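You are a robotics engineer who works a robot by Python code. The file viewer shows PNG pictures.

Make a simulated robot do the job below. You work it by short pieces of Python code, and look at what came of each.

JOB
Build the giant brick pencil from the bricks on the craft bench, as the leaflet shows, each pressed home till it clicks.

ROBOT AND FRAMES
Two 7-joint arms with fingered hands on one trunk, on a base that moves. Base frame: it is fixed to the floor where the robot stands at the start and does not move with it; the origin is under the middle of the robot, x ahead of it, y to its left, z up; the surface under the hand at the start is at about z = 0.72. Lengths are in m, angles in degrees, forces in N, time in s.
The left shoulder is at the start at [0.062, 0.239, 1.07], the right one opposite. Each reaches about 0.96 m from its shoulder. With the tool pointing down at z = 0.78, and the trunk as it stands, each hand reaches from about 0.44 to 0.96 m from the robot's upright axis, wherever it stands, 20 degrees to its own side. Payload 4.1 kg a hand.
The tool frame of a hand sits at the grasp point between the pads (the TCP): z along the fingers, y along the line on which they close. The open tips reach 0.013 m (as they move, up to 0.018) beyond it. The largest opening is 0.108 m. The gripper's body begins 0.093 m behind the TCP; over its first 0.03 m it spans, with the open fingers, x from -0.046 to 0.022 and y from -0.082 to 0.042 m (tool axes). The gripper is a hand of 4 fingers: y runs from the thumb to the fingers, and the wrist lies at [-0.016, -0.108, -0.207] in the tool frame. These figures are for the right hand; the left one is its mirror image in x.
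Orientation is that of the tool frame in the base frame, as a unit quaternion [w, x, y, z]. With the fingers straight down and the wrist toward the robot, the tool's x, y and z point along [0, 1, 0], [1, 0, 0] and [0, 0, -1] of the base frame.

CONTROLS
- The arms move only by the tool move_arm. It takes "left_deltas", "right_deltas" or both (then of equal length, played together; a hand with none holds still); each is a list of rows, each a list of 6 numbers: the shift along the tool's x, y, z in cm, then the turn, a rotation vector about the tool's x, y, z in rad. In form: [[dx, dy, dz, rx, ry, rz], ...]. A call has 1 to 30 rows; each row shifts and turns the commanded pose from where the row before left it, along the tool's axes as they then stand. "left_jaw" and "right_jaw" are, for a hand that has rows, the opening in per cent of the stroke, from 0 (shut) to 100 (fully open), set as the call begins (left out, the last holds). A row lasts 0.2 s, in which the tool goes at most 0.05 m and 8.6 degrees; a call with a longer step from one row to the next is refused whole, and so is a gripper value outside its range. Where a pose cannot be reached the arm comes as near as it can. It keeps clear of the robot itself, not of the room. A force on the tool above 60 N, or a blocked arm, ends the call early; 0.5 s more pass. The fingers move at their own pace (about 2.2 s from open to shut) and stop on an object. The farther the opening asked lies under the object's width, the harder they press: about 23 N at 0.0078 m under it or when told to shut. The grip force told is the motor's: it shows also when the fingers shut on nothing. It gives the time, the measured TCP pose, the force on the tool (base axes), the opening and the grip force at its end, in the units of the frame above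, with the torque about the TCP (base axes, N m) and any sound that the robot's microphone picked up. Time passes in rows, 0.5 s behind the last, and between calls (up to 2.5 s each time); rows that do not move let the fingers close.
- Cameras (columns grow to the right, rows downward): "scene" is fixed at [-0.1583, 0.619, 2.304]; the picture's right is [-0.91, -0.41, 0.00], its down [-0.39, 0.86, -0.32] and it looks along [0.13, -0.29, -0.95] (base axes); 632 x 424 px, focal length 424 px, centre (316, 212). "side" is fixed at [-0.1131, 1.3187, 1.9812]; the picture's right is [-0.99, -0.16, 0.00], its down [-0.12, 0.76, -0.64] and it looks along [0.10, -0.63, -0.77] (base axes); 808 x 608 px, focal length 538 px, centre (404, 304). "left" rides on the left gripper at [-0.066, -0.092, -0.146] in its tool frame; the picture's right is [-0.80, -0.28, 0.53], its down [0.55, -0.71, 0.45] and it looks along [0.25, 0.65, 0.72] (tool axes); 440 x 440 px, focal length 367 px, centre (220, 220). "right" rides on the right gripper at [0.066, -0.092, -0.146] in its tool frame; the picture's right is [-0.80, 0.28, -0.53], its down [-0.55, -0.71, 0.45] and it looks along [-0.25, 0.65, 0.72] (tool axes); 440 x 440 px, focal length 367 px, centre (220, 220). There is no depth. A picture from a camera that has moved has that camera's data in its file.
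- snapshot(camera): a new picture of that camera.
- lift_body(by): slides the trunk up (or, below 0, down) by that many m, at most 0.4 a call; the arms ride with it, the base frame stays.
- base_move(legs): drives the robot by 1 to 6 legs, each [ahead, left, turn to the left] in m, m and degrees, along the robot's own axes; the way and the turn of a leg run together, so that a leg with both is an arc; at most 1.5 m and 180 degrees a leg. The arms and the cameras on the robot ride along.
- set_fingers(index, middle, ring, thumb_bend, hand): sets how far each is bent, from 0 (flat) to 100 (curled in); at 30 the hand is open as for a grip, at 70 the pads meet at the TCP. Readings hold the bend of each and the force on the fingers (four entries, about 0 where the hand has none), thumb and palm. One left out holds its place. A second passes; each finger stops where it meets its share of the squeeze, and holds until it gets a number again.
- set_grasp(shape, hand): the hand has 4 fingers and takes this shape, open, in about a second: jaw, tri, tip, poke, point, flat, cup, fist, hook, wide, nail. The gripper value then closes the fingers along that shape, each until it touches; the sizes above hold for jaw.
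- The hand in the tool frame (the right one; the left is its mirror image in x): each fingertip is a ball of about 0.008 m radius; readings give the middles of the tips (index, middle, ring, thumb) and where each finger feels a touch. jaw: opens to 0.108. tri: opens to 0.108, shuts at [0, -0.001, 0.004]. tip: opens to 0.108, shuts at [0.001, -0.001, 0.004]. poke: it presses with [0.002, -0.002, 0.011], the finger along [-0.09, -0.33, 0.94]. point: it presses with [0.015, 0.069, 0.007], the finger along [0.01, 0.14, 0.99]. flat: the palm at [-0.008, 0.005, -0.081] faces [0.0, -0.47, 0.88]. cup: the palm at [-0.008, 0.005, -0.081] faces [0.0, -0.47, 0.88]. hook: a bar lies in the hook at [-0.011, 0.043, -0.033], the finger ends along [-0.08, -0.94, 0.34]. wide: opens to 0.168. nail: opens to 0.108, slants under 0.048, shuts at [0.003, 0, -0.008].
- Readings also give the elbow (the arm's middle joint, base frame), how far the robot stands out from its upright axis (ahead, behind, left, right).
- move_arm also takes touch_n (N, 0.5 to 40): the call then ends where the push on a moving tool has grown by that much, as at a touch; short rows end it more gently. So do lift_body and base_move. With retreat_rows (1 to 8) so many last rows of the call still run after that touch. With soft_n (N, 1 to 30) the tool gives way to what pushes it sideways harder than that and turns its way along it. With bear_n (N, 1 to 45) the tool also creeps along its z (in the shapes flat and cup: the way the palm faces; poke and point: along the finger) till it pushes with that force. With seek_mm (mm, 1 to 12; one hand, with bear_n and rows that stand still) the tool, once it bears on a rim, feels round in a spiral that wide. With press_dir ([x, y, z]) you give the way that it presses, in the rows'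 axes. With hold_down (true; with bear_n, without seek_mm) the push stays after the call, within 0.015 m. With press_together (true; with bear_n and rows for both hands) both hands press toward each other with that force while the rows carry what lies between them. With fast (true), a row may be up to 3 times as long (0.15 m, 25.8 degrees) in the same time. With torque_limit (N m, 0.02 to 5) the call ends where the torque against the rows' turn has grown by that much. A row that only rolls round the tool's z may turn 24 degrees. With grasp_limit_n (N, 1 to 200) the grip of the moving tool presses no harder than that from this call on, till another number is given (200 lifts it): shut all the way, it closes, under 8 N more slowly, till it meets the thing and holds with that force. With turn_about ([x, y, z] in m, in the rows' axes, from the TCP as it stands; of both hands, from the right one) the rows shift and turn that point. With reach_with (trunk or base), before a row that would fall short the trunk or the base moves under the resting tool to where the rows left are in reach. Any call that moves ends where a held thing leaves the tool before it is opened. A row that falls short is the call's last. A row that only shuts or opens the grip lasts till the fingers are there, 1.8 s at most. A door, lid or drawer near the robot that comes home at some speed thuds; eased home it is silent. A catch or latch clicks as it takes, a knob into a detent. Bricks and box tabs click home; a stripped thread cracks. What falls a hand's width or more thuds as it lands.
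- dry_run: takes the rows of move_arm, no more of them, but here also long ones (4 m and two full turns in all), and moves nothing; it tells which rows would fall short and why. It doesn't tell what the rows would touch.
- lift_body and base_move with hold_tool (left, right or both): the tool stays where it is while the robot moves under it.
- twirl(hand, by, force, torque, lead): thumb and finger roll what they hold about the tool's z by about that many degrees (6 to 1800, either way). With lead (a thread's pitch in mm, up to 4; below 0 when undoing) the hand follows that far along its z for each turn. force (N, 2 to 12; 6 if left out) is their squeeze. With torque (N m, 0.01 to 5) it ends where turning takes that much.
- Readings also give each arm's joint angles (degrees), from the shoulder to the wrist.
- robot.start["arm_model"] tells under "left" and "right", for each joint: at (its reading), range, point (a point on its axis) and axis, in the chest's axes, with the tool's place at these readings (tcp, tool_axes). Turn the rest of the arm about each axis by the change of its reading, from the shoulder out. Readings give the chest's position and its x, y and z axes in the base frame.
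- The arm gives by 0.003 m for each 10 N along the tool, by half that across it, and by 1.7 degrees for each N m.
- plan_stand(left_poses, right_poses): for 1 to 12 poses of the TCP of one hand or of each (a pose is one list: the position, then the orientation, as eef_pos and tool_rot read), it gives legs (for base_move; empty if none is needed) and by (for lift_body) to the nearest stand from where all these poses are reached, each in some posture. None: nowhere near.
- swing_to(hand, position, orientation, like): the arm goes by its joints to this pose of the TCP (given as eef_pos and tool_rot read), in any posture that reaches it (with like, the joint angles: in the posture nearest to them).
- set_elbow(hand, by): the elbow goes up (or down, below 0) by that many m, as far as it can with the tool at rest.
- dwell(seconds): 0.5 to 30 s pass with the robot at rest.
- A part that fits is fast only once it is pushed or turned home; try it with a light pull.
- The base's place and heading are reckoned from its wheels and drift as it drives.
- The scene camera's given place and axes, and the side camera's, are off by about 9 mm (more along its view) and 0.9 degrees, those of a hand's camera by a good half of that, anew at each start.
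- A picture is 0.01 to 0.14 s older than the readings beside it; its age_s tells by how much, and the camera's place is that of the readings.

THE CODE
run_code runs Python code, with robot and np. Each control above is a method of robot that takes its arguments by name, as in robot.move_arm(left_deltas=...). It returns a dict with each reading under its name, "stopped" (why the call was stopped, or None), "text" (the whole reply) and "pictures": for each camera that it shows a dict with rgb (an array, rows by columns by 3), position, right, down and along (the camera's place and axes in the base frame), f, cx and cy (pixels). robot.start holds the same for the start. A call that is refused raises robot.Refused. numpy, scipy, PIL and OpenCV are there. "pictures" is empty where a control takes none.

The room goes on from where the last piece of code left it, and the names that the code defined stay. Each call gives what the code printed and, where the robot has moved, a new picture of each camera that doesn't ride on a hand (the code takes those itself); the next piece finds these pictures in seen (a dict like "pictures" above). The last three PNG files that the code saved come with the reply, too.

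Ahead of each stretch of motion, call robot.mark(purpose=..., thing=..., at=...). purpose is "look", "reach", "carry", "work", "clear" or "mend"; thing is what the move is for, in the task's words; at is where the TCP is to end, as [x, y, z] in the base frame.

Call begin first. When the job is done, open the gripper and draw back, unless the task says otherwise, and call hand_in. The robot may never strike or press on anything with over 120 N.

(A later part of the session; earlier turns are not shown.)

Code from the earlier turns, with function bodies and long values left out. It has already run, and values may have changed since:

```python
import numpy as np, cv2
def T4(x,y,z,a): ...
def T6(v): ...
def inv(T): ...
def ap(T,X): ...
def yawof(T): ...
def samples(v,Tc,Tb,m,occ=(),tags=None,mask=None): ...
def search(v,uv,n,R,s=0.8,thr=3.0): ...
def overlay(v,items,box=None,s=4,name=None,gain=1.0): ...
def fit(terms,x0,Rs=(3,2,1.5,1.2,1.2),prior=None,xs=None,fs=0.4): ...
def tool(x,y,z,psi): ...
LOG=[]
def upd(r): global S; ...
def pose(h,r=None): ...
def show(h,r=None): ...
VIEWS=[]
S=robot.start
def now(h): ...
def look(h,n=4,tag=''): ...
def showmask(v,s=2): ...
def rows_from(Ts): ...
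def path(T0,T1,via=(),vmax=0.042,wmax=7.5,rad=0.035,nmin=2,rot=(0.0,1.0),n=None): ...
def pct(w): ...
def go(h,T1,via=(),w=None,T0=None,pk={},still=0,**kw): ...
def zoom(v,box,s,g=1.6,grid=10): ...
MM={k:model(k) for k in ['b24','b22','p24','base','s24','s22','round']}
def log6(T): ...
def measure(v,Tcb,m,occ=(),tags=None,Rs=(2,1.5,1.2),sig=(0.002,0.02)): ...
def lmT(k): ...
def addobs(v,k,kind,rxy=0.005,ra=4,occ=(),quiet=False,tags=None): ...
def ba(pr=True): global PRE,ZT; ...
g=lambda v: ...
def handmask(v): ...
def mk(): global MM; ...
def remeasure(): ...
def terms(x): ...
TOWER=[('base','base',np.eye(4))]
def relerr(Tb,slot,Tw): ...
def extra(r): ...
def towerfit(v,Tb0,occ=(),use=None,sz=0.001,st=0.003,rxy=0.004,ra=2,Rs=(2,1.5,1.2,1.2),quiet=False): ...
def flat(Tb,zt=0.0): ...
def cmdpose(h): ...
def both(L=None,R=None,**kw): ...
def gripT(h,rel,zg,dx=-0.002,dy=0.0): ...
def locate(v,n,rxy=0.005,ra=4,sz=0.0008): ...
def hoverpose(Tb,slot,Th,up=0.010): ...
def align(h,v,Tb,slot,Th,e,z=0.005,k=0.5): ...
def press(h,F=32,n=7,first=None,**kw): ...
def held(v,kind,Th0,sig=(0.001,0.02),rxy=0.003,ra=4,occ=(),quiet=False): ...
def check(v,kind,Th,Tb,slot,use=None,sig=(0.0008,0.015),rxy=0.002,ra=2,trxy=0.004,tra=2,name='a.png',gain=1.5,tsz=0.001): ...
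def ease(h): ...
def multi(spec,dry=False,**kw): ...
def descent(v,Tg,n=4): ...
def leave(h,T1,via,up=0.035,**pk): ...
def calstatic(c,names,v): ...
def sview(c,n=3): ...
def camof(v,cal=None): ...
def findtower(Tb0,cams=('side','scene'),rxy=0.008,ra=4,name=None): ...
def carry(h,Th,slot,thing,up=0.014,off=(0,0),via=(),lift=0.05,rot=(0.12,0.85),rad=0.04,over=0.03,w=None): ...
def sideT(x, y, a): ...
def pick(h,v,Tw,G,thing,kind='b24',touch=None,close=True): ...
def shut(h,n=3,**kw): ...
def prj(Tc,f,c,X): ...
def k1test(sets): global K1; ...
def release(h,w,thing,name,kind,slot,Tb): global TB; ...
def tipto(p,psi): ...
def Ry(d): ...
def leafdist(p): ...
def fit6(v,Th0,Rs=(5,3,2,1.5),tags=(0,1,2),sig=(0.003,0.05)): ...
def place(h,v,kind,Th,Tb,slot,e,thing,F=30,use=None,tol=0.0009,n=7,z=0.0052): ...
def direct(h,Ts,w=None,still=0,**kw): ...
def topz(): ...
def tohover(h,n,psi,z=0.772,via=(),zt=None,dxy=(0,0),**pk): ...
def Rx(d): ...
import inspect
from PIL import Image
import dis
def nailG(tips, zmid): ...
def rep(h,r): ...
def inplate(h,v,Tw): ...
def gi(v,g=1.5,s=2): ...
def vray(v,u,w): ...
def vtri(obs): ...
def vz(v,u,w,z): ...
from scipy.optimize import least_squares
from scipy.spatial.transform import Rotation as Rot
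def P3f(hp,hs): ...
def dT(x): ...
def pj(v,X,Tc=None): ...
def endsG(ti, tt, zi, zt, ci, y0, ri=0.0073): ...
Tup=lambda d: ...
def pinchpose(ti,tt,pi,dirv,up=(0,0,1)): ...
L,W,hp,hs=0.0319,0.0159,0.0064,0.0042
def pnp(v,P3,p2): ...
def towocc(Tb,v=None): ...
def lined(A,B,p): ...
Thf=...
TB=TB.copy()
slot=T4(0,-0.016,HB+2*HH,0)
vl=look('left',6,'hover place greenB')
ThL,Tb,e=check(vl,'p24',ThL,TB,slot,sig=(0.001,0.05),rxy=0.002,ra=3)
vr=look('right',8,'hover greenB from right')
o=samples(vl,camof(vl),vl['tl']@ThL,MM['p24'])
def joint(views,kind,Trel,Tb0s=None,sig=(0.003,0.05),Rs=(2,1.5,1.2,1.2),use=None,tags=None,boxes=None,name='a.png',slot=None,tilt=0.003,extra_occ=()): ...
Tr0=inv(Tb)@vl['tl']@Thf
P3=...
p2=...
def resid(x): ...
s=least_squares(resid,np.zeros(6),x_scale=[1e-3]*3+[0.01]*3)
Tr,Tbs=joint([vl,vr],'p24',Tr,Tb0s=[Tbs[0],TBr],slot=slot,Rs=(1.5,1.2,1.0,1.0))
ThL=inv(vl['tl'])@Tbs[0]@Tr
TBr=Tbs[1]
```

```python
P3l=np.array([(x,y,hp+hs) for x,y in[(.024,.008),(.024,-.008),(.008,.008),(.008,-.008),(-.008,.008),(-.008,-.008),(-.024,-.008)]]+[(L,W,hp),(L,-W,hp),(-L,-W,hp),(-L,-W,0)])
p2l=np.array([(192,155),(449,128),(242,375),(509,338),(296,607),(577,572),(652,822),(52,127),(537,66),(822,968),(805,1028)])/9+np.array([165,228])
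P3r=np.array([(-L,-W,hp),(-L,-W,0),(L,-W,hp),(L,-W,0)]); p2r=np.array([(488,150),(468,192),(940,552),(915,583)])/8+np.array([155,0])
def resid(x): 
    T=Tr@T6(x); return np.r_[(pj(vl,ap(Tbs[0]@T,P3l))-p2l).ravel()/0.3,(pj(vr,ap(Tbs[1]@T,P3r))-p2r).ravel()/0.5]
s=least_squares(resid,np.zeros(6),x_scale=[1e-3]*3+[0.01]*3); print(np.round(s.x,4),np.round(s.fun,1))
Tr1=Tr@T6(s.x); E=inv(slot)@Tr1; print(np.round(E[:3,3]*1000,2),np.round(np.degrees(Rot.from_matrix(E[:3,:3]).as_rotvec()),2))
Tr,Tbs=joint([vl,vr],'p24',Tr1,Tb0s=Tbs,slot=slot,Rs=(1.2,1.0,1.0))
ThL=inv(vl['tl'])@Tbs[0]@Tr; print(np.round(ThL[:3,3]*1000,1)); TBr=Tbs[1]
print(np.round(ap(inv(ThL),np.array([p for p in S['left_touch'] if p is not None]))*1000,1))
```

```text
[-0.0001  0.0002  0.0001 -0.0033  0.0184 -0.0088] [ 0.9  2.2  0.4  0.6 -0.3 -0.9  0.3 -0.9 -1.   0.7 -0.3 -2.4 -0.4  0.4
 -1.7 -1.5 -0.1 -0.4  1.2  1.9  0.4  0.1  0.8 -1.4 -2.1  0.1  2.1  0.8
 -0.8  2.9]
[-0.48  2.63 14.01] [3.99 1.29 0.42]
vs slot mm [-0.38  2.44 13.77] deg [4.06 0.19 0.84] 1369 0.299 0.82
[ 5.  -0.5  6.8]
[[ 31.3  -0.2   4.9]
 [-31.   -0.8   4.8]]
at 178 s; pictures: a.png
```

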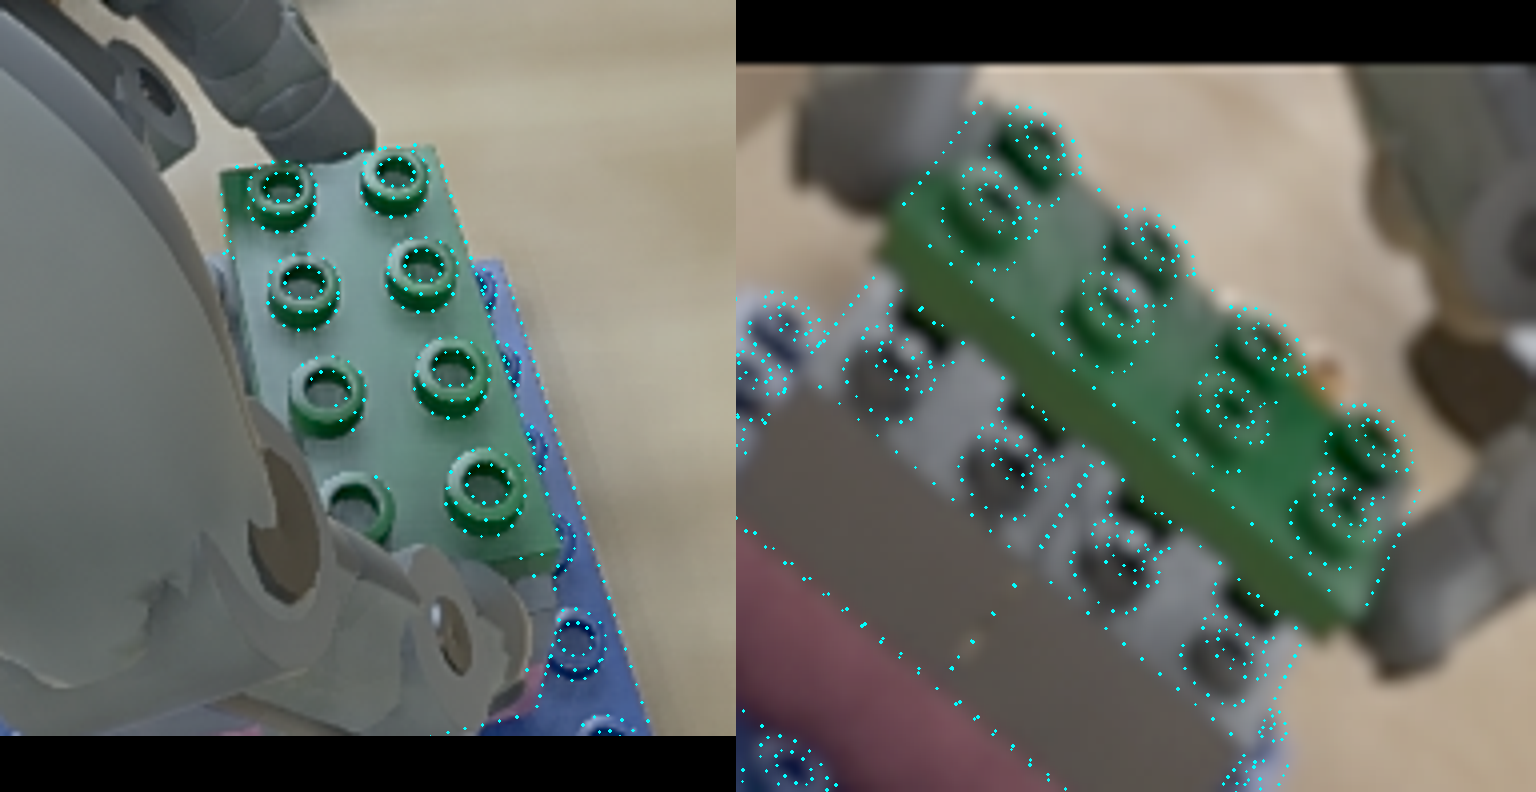

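```python
def goto_rel(h,v,Tb,Tr,slot,z,n=2,dxy=(0,0),**kw):
    Tcur=Tb@Tr; Tdes=Tb@slot@T4(dxy[0],dxy[1],z,0)
    T1=Tdes@inv(Tcur)@v['tl']
    return direct(h,path(v['tl'],T1,n=n),**kw)
def see2(kind,Th,slot,h='left',other=True,sig=(0.001,0.03),tag='',use=None):
    global vl,vr,Tbs,Tr
    vh=look(h,6,tag); vs=[vh]; T0s=[towerfit(vh,TBH[h],rxy=0.003,quiet=True,occ=[(MM[kind],vh['tl']@Th)])[0]]
    if other:
        o='right' if h=='left' else 'left'; vs.append(look(o,6,tag)); T0s.append(TBH[o])
    Tr,Tbs=joint(vs,kind,inv(T0s[0])@vh['tl']@Th,Tb0s=T0s,slot=slot,sig=sig,Rs=(1.5,1.2,1.0,1.0),use=use)
    TBH[h]=Tbs[0]
    if other: TBH[o]=Tbs[1]
    Th2=inv(vh['tl'])@Tbs[0]@Tr; print('in tool',np.round(Th2[:3,3]*1000,1),'tower',np.round(Tbs[0][:3,3],4),round(yawof(Tbs[0]),2))
    return vh,Th2
TBH={'left':Tbs[0],'right':Tbs[1]}
r=goto_rel('left',vl,Tbs[0],Tr,slot,0.0062); rep('left',S)
vl,ThL=see2('p24',ThL,slot)
```

```text
left rows 2 t 179.0 pos [0.5716 0.2657 0.7775] psi 10.54 F [0.3, 0.3, 0.5] w 0.0609 stop None heard None
t 179.0 None F [0.3, 0.3, 0.5] w 0.0609 grip 7.9 
 tips [[-0.001, 0.0362, 0.0041], [0.0095, -0.0039, -0.0641], [0.0268, -0.0041, -0.071], [0.004, -0.0378, 0.0033]] 
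 ff [7.0, 0.0, 0.0, 0.0, 7.0, 0.1] touch [[0.0, 0.0306, 0.0038], None, None, [0.003, -0.0323, 0.0034]] heard None pos [0.5716, 0.2648, 0.7771]
vs slot mm [0.73 0.31 5.43] deg [-0.03  0.32 -0.16] 1261 0.284 0.81
in tool [ 5.  -0.6  6.8] tower [0.5681 0.2806 0.7189] 7.5
at 179 s; pictures: scene, side, a.png
```

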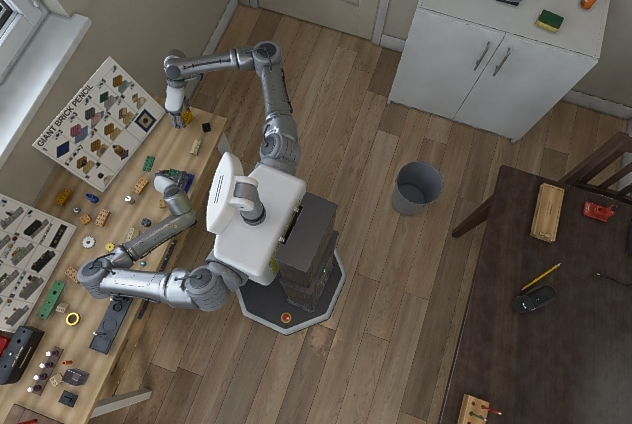

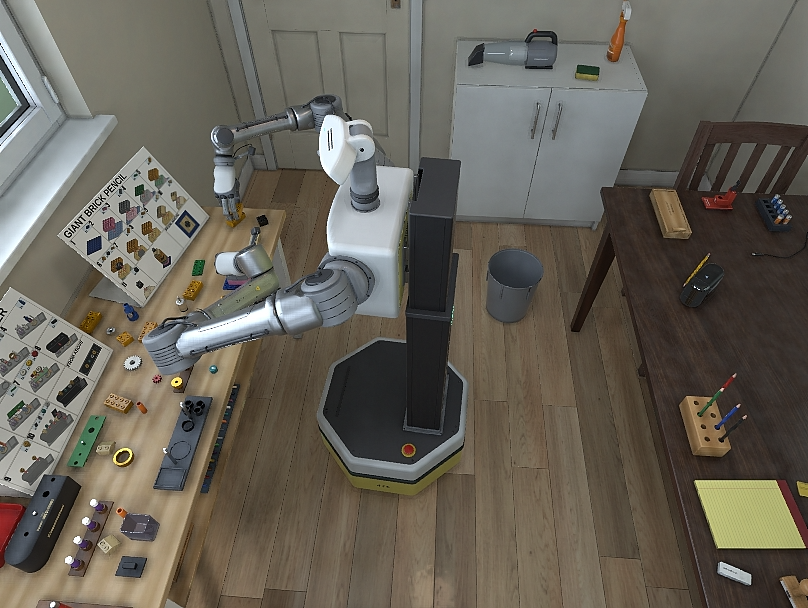

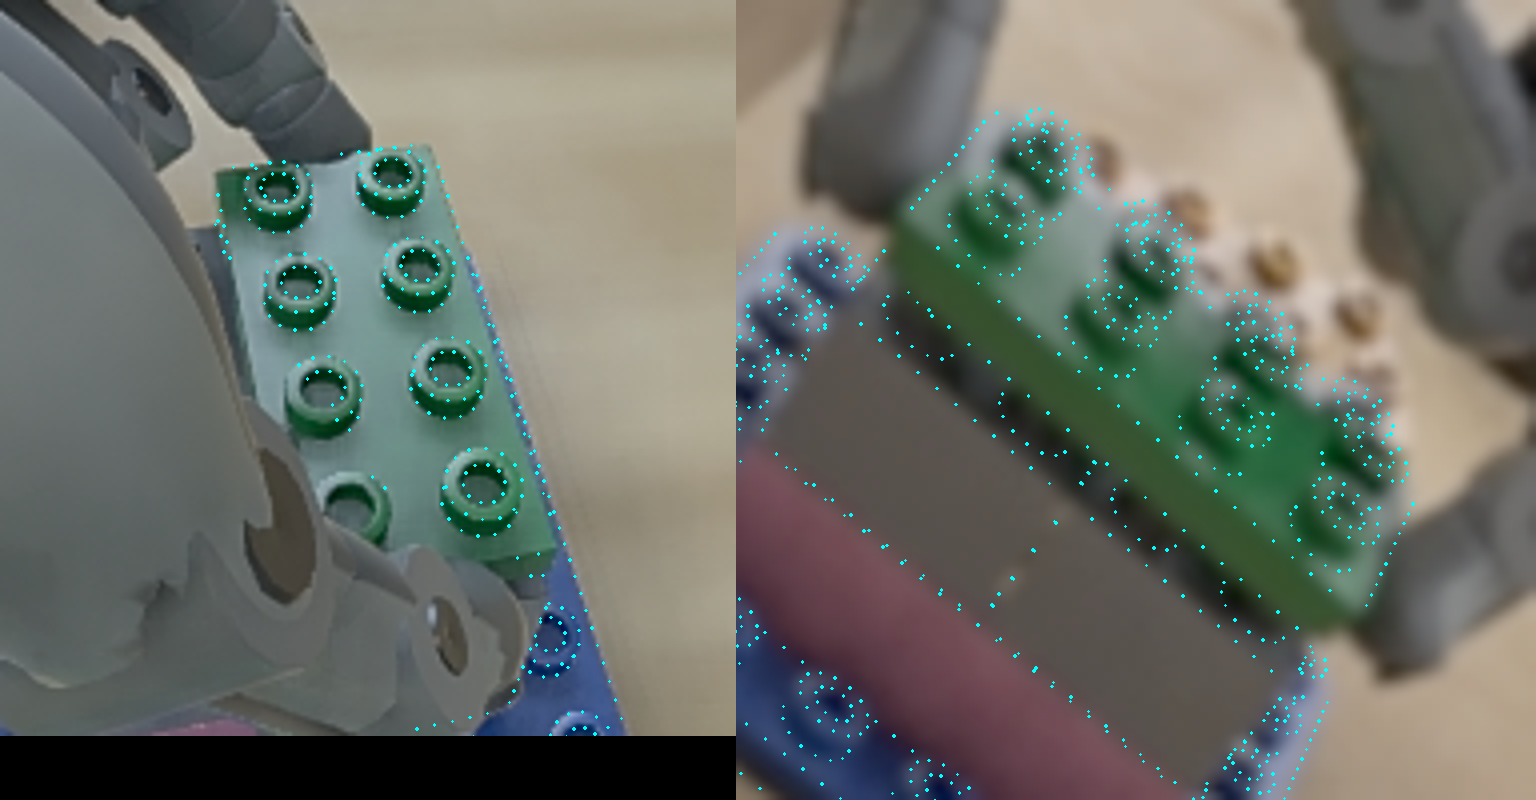

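```python
Tcur=Tbs[0]@Tr
def rel_poses(v,Tb,Tr,slot,zs):
    return [v['tl']]+[Tb@slot@T4(0,0,z,0)@inv(Tb@Tr)@v['tl'] for z in zs]
r=direct('left',rel_poses(vl,Tbs[0],Tr,slot,[0.0042,0.003,0.002,0.001,0.0]),touch_n=3.5); rep('left',S)
vl,ThL=see2('p24',ThL,slot)
```

```text
left rows 5 t 180.7 pos [0.572  0.2635 0.7744] psi 10.51 F [-1.0, -0.4, 1.7] w 0.0608 stop stopped in row 5 (left hand): the force on the tool changed by as much as was asked; the commanded pose now lies on the row's line, as far along as the tool got heard None
t 180.7 stopped in row 5 (left hand): the force on the tool changed by as much as was asked; the commanded pose now lies on the row's line, as far along as the tool got F [-1.0, -0.4, 1.7] w 0.0608 grip 7.9 
 tips [[-0.0014, 0.0363, 0.0043], [0.0095, -0.0039, -0.0641], [0.0268, -0.0041, -0.071], [0.0041, -0.0387, 0.003]] 
 ff [7.3, 0.1, 0.1, 0.0, 7.7, 0.0] touch [[0.0004, 0.0306, 0.0043], None, None, [0.0035, -0.0327, 0.0026]] heard None pos [0.5714, 0.2628, 0.7742]
vs slot mm [ 0.35 -0.49  3.12] deg [ 0.18 -0.32  0.1 ] 1261 0.274 0.82
in tool [ 4.5 -0.8  6.5] tower [0.5687 0.2791 0.7186] 7.05
at 181 s; pictures: scene, side, a.png
```

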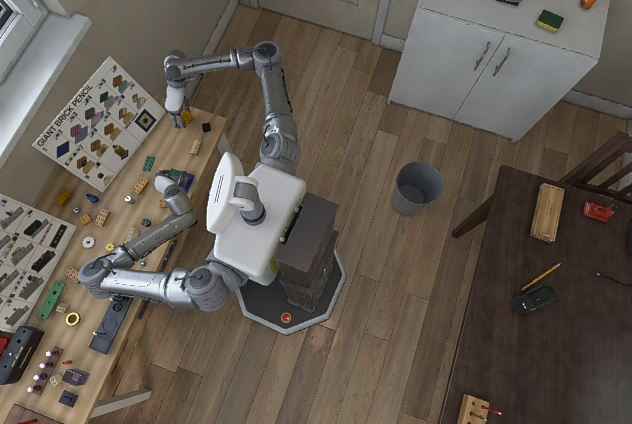

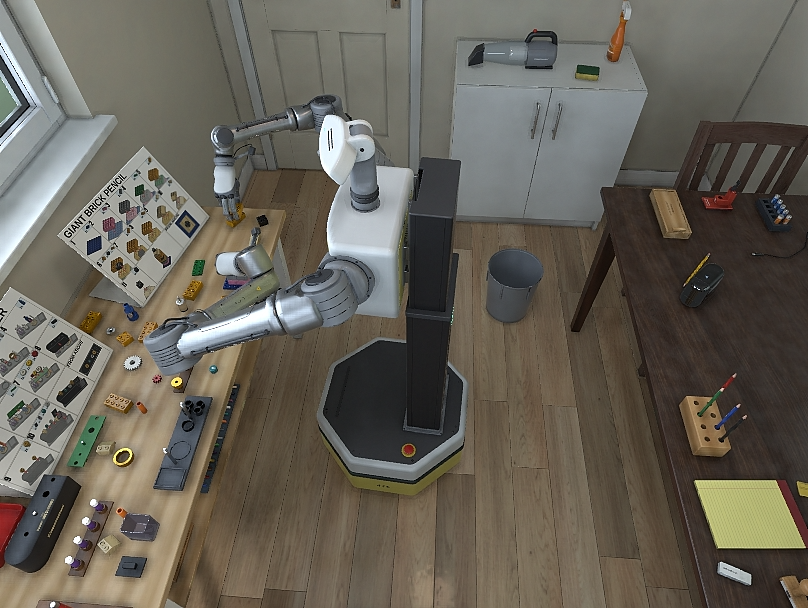

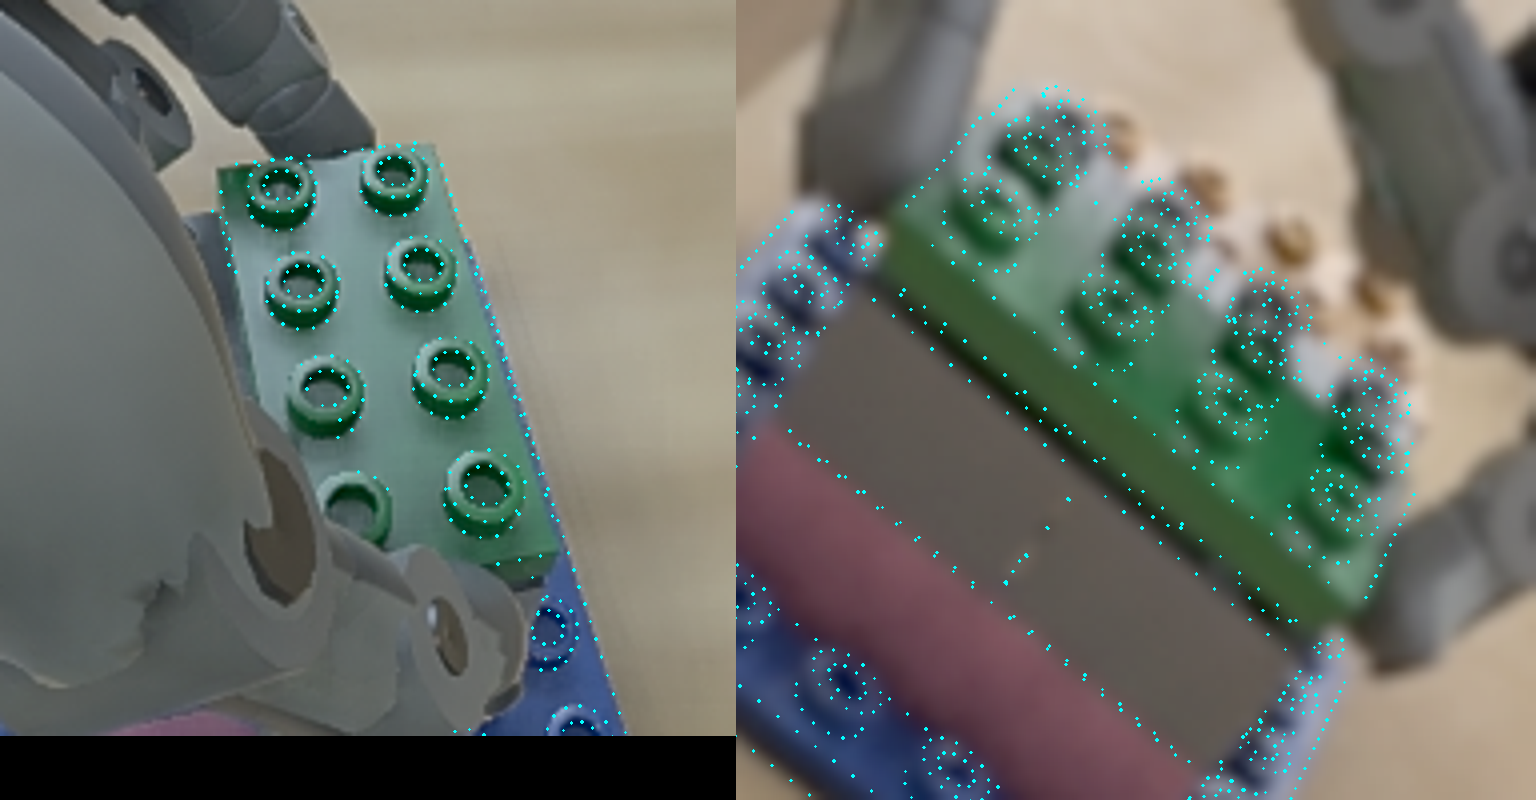

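```python
Tb=TBH['left']
cen=(Tb@slot)[:3,3]
robot.mark(purpose='work',thing='green 2x4 plate',at=[float(cen[0]),float(cen[1]),float(cen[2]+0.02)])
r=robot.move_arm(left_deltas=[[0]*6]*2,left_jaw=pct(0.074),grasp_limit_n=200); upd(r); rep('left',r)
T0=now('left')
Tp=tool(cen[0]+0.0003,cen[1],cen[2]+0.0031+0.0106+0.017,7.3)
Ts=path(T0,Tp,via=[(T0[0,3],T0[1,3],Tp[2,3]+0.001)],rad=0.005,rot=(0.1,1.0),n=5,wmax=8.3)
print([np.round(T[:3,3],4).tolist() for T in Ts])
if r['left_finger forces'][0]<0.5 and r['left_finger forces'][4]<0.5:
    r=direct('left',Ts[:3])
    r=direct('left',Ts[2:],w=0.0,still=3); rep('left',S)
    vl=look('left',6); vr=look('right',6)
    Tr,Tbs=joint([vl,vr],'p24',Tr,Tb0s=[towerfit(vl,TBH['left'],rxy=0.003,occ=[(MM['p24'],TBH['left']@Tr)])[0],TBH['right']],slot=slot,sig=(0.001,0.03),Rs=(1.5,1.2,1,1))
    print(np.round(ap(inv(Tbs[0]@slot)@vl['tl'],np.array(S['left_fingertips'])[[0,3]])*1000,1))
```

```text
t 182.4 None F [0.4, -0.5, 0.0] w 0.0763 grip 0.0 
 tips [[0.001, 0.0445, 0.0041], [0.0095, -0.0038, -0.0508], [0.027, -0.0068, -0.0605], [0.0052, -0.0446, 0.0033]] 
 ff [0.1, 0.0, 0.0, 0.1, 0.0, 0.0] touch None heard None pos [0.5712, 0.2625, 0.7742]
[[0.5709, 0.2635, 0.7742], [0.5709, 0.2635, 0.778], [0.5709, 0.2635, 0.7826], [0.5709, 0.2635, 0.7882], [0.5709, 0.2634, 0.7928], [0.571, 0.2632, 0.7941]]
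Traceback (most recent call last):
  File "code126", line 10, in <module>
    r=direct('left',Ts[:3])
  File "code62", line 17, in direct
    r=upd(robot.move_arm(**a,**kw)); T=now(h)
          ~~~~~~~~~~~~~~^^^^^^^^^^
Refused: row 2 steps farther than a row can; nothing moved
at 182 s; pictures: scene, side
```

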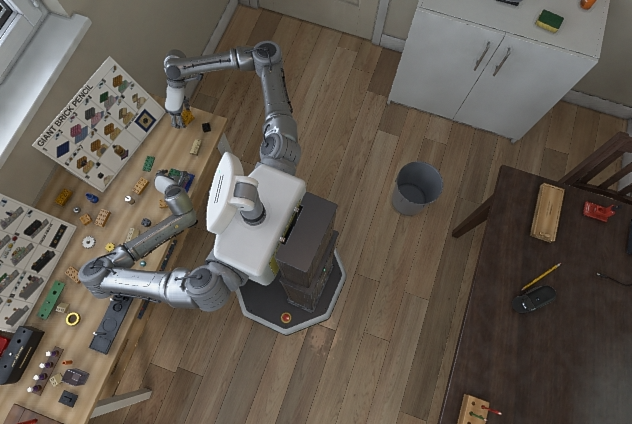

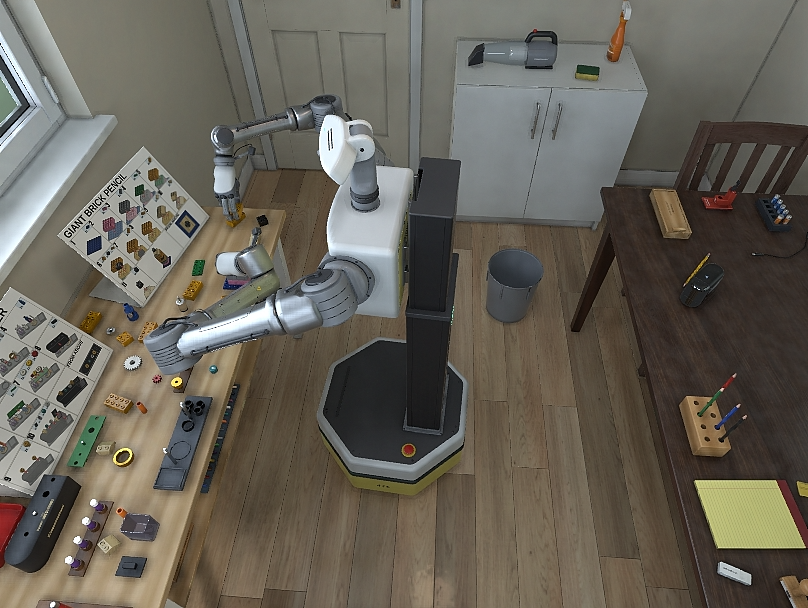

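```python
def lin(T0,T1,fp,fr=None):
    fr=fp if fr is None else fr
    rv=Rot.from_matrix(T0[:3,:3].T@T1[:3,:3]).as_rotvec(); out=[T0]
    for a,b in zip(fp,fr):
        T=np.eye(4); T[:3,:3]=T0[:3,:3]@Rot.from_rotvec(rv*b).as_matrix(); T[:3,3]=T0[:3,3]+(T1[:3,3]-T0[:3,3])*a; out.append(T)
    return out
Ts=lin(T0,Tp,[0.45,0.95,1,1,1],[0.15,0.38,0.6,0.82,1])
r=direct('left',Ts[:3])
r=direct('left',Ts[2:],w=0.0,still=3); rep('left',S)
vl=look('left',6); vr=look('right',6)
Tr,Tbs=joint([vl,vr],'p24',Tr,Tb0s=[towerfit(vl,TBH['left'],rxy=0.003,occ=[(MM['p24'],TBH['left']@Tr)])[0],TBH['right']],slot=slot,sig=(0.001,0.03),Rs=(1.5,1.2,1,1))
print(np.round(ap(inv(Tbs[0]@slot)@vl['tl'],np.array(S['left_fingertips'])[[0,3]])*1000,1))
```

```text
Traceback (most recent call last):
  File "code127", line 8, in <module>
    r=direct('left',Ts[:3])
  File "code62", line 17, in direct
    r=upd(robot.move_arm(**a,**kw)); T=now(h)
          ~~~~~~~~~~~~~~^^^^^^^^^^
Refused: row 2 steps farther than a row can; nothing moved
at 182 s; pictures: scene, side
```

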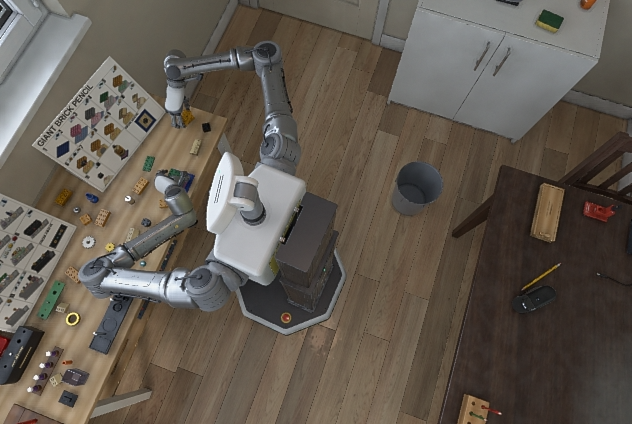

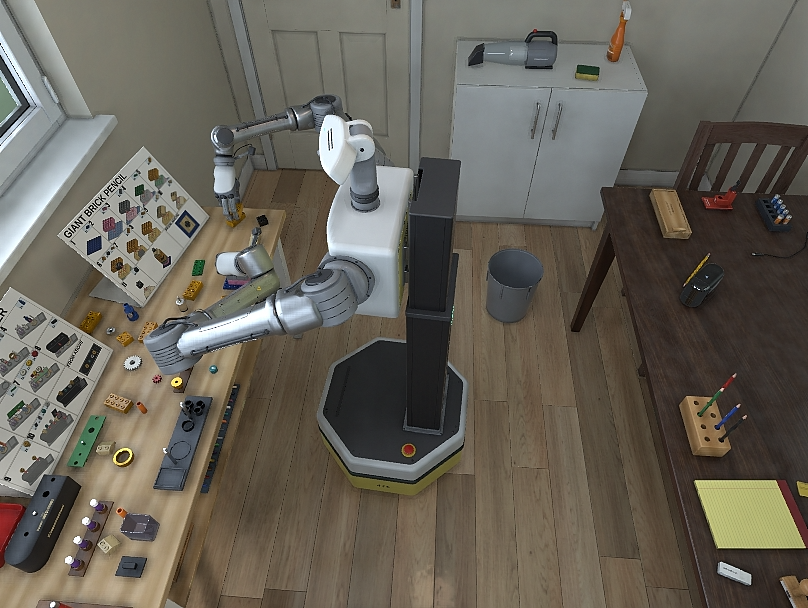

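```python
Ts=lin(T0,Tp,[0.45,0.95,1,1,1],[0.2,0.4,0.6,0.8,1])
print(np.degrees(np.linalg.norm(np.array(rows_from(Ts))[:,3:],axis=1)))
r=direct('left',Ts[:3])
r=direct('left',Ts[2:],w=0.0,still=3); rep('left',S)
vl=look('left',6); vr=look('right',6)
Tr,Tbs=joint([vl,vr],'p24',Tr,Tb0s=[towerfit(vl,TBH['left'],rxy=0.003,occ=[(MM['p24'],TBH['left']@Tr)])[0],TBH['right']],slot=slot,sig=(0.001,0.03),Rs=(1.5,1.2,1,1))
print(np.round(ap(inv(Tbs[0]@slot)@vl['tl'],np.array(S['left_fingertips'])[[0,3]])*1000,1))
```

```text
[7.71242517 7.71242517 7.71242517 7.71242517 7.71242517]
left rows 2 t 183.4 pos [0.571  0.2632 0.7937] psi 9.54 F [0.0, -0.4, -0.4] w 0.0763 stop None heard None
left rows 6 t 185.0 pos [0.5707 0.264  0.7937] psi 7.66 F [-0.4, -0.4, 0.2] w 0.0431 stop None heard None
t 185.0 None F [-0.4, -0.4, 0.2] w 0.0431 grip 0.0 
 tips [[0.0001, 0.0245, 0.0052], [0.0095, -0.0038, -0.0508], [0.027, -0.0068, -0.0605], [0.0023, -0.0347, 0.003]] 
 ff [0.0, 0.1, 0.0, 0.0, 0.1, 0.0] touch None heard None pos [0.5701, 0.2637, 0.7942]
tower top [0.5687 0.2806 0.7642] dz mm 0.76 yaw 7.22 tilt [0.07 0.1 ] 595 0.305 0.82
vs slot mm [ 0.1  -0.    2.88] deg [ 0.24 -0.09  0.21] 1576 0.273 0.83
[[ 24.5  -0.3  24.1]
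 [-34.7   1.4  26.2]]
at 186 s; pictures: scene, side, a.png
```

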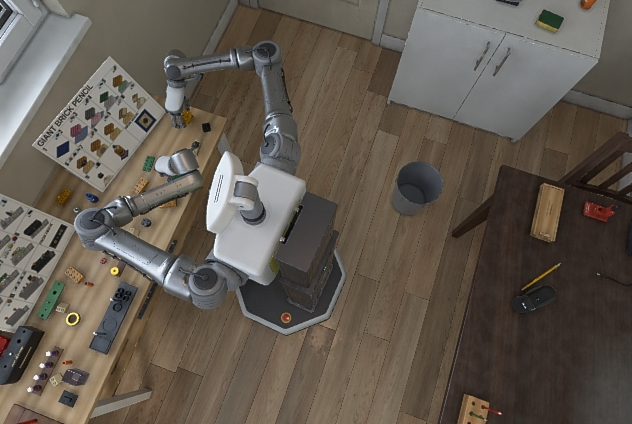

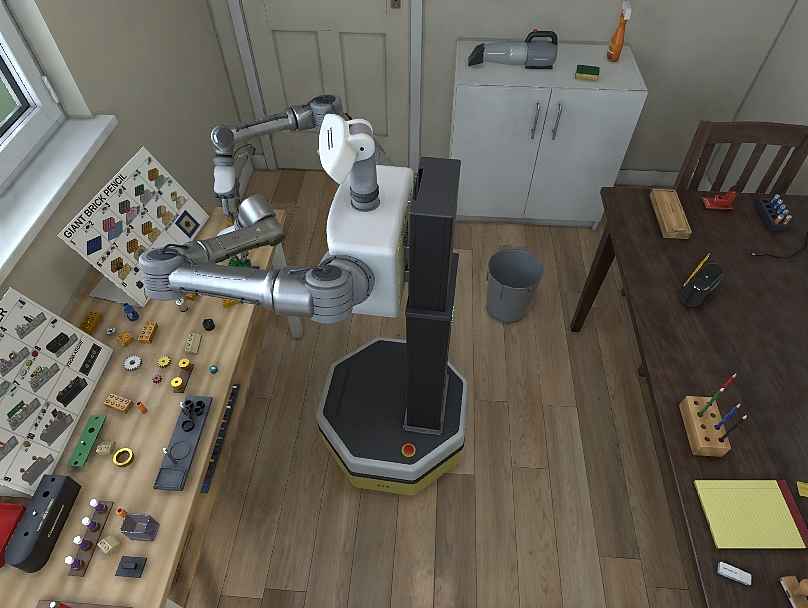

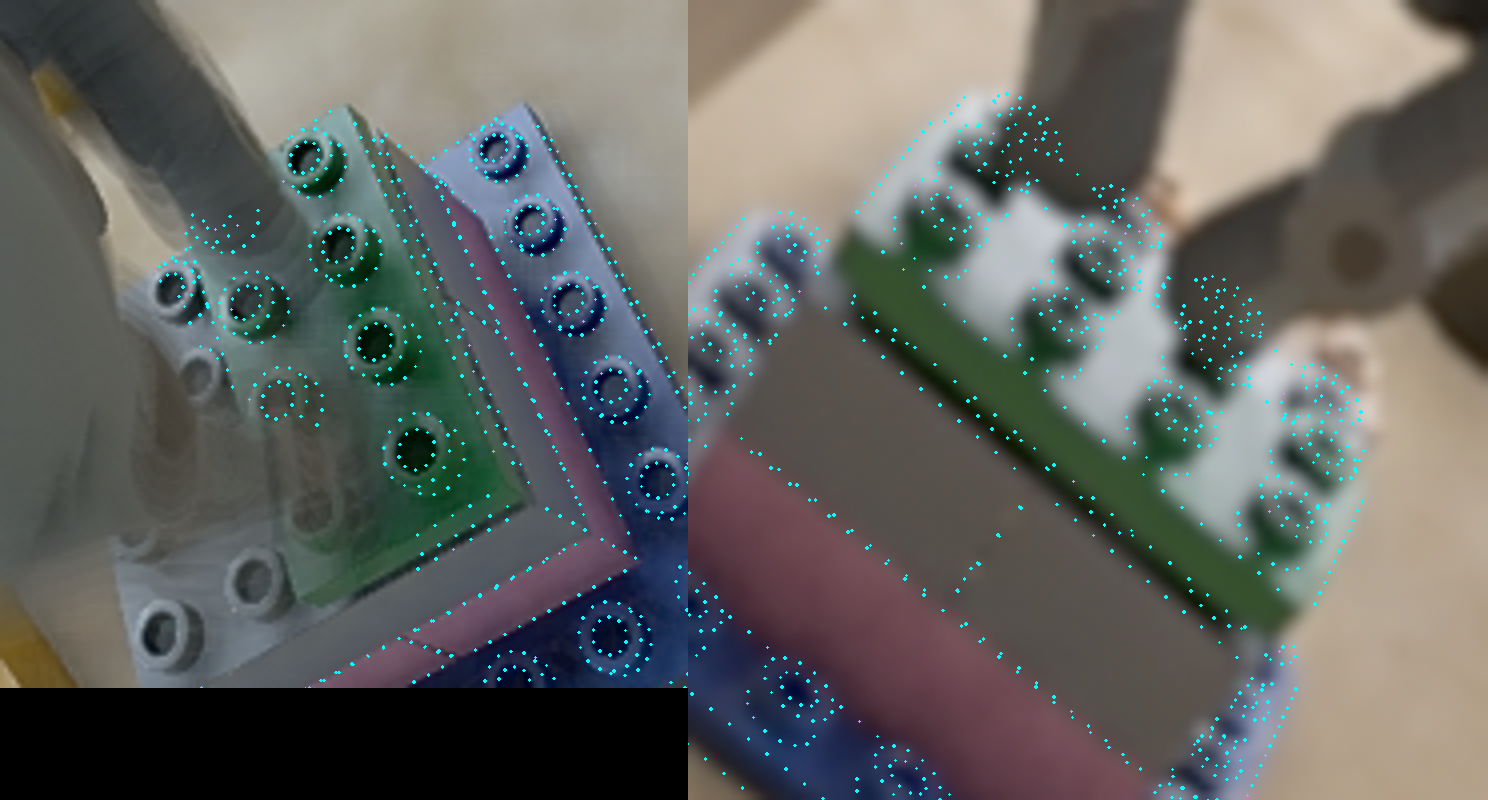

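```python
r=robot.move_arm(left_deltas=[[0,0,0.4,0,0,0],[0,0,0.2,0,0,0]]+[[0]*6]*6,bear_n=32); upd(r); rep('left',r)
vl=look('left',6); vr=look('right',6)
Tr,Tbs=joint([vl,vr],'p24',slot@T4(0,0,0.0 if 'click' in str(r.get('heard')) else 0.002,0),Tb0s=[towerfit(vl,Tbs[0],rxy=0.003,occ=[(MM['p24'],Tbs[0]@slot)])[0],Tbs[1]],slot=slot,sig=(0.001,0.03),Rs=(1.5,1.2,1,1))
```

```text
t 188.3 None F [-2.9, 2.5, 31.1] w 0.0002 grip 23.1 
 tips [[-0.0031, -0.0005, 0.0028], [0.0098, -0.0037, -0.0632], [0.0282, -0.0044, -0.071], [-0.0007, -0.0093, 0.0032]] 
 ff [0.1, 0.0, 0.1, 0.1, 0.0, 0.0] touch None heard None pos [0.5703, 0.2634, 0.783]
tower top [0.5691 0.2792 0.7644] dz mm 0.05 yaw 7.23 tilt [0.07 0.05] 669 0.307 0.8
vs slot mm [0.15 0.78 2.2 ] deg [ 0.73 -0.17  0.47] 1433 0.276 0.82
at 188 s; pictures: scene, side, a.png
```

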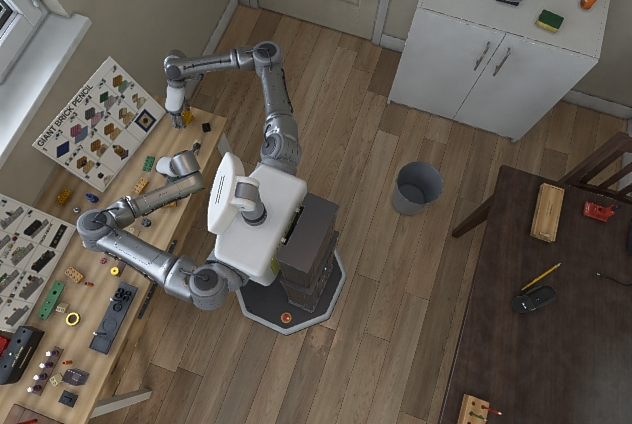

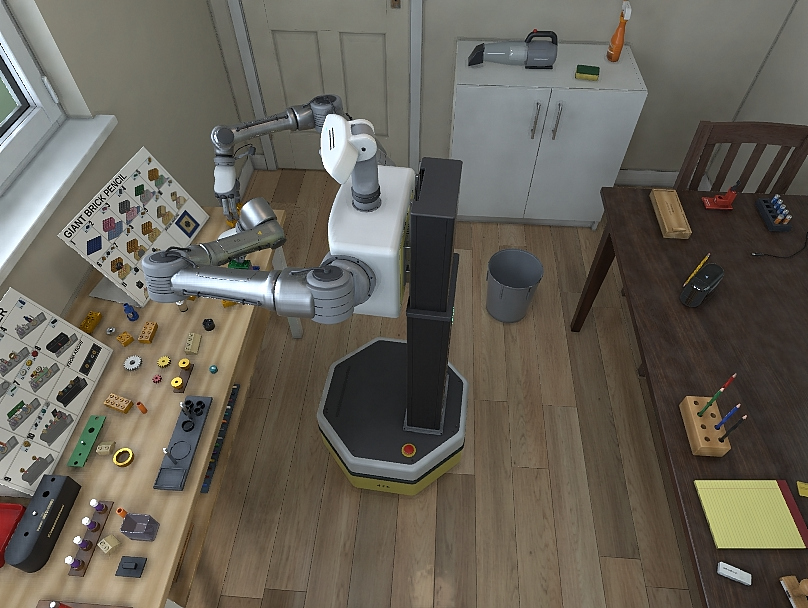

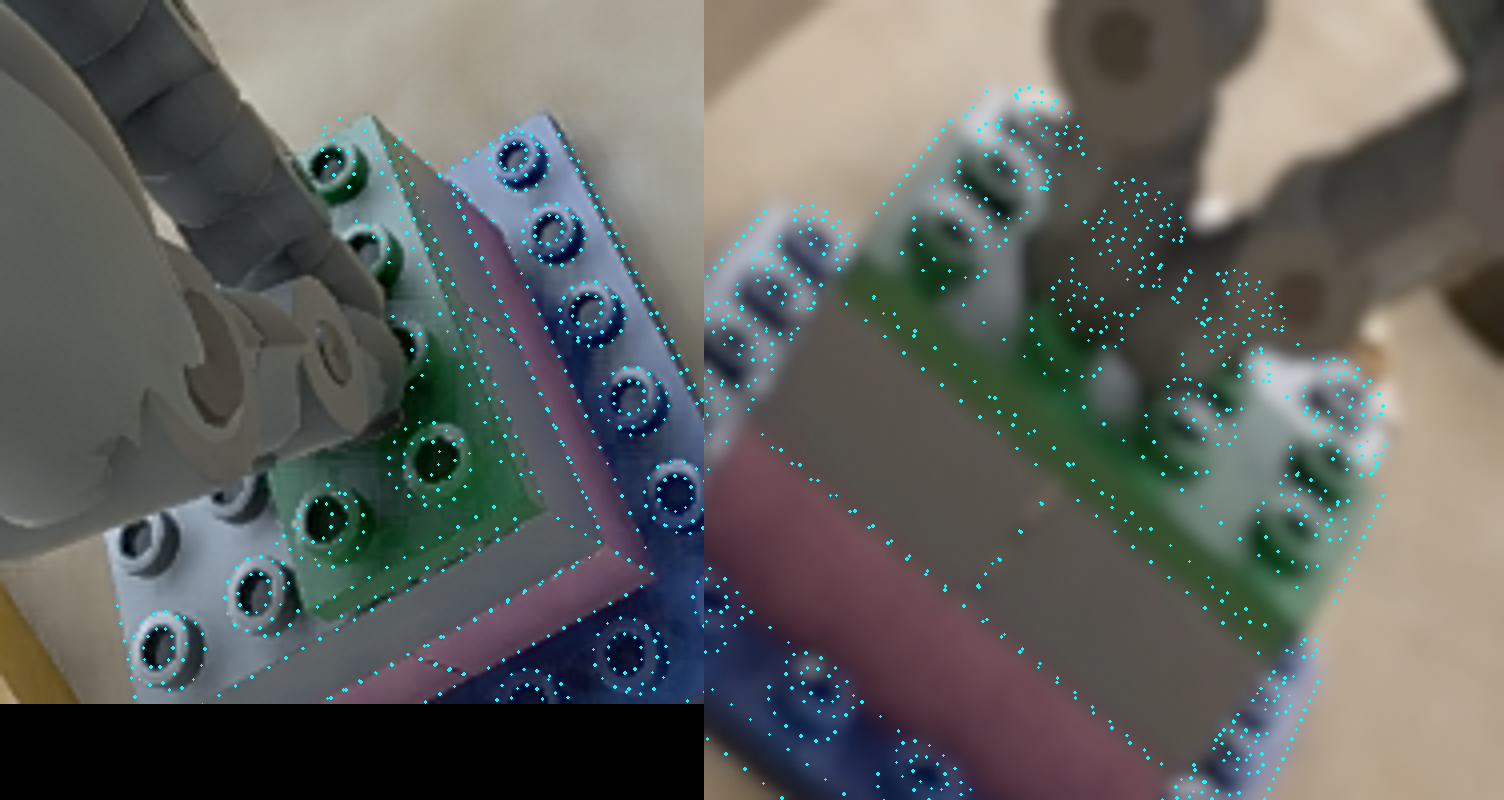

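```python
print([l for l in r['text'].split('\n') if not l.startswith('right') and not l.startswith('chest')])
print([(q['time_s'],q.get('heard')) for q in LOG if q.get('heard')])
Tr,Tbs=joint([vl,vr],'p24',slot@T4(0,0,0.0005,0),Tb0s=Tbs,slot=slot,sig=(0.001,0.03),Rs=(1.5,1.2,1,1))
im=Image.new('RGB',(1600,1400))
for k,v in enumerate([VIEWS[-4],VIEWS[-2]]):
    im.paste(Image.fromarray(np.clip(np.array(v['rgb']).astype(float)*2.4,0,255).astype(np.uint8)[320:390,200:280]).resize((800,700),Image.BICUBIC),(800*k,0))
for k,v in enumerate([VIEWS[-3],VIEWS[-1]]):
    im.paste(Image.fromarray(np.clip(np.array(v['rgb']).astype(float)*1.8,0,255).astype(np.uint8)[25:95,195:275]).resize((800,700),Image.BICUBIC),(800*k,700))
im.save('b.png')
```

```text
['time_s: 188.3', 'left_eef_pos: [0.5703, 0.2634, 0.783]', 'left_tool_rot: [0.006, 0.659, 0.752, -0.001]', 'left_ft_force: [-2.9, 2.5, 31.1]', 'left_mean force: [-2.35, 1.75, 28.51]', 'left_moment: [-0.12, 0.11, 0.0]', 'left_gripper_width: 0.0002', 'left_grip_force: 23.1', 'left_shape: tip', 'left_bend: [72.0, 100.0, 100.0, 69.0]', 'left_finger forces: [0.1, 0.0, 0.1, 0.1, 0.0, 0.0]', 'left_fingertips: [[-0.0031, -0.0005, 0.0028], [0.0098, -0.0037, -0.0632], [0.0282, -0.0044, -0.071], [-0.0007, -0.0093, 0.0032]]', 'left_joint angles: [88.4, 18.8, -95.0, 120.5, 48.3, -95.4, 131.7]', 'left_elbow: [0.5469, 0.5904, 1.0723]', "left joints allow a turn about the tool's z of: [220.0, -50.0]", 'trunk travel left (down, up): [-0.576, 0.364]', 'robot x, y, heading: [0.0688, 0.3696, 0.2]', 'stands out: [0.665, 0.289, 0.309, 0.634]']
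[(33.1, 'click'), (48.2, 'click'), (57.2, 'thud'), (69.3, 'click'), (99.9, 'click')]
vs slot mm [-0.02 -0.22  0.52] deg [1.71 0.18 0.08] 1553 0.286 0.82
at 188 s; pictures: a.png, b.png
```

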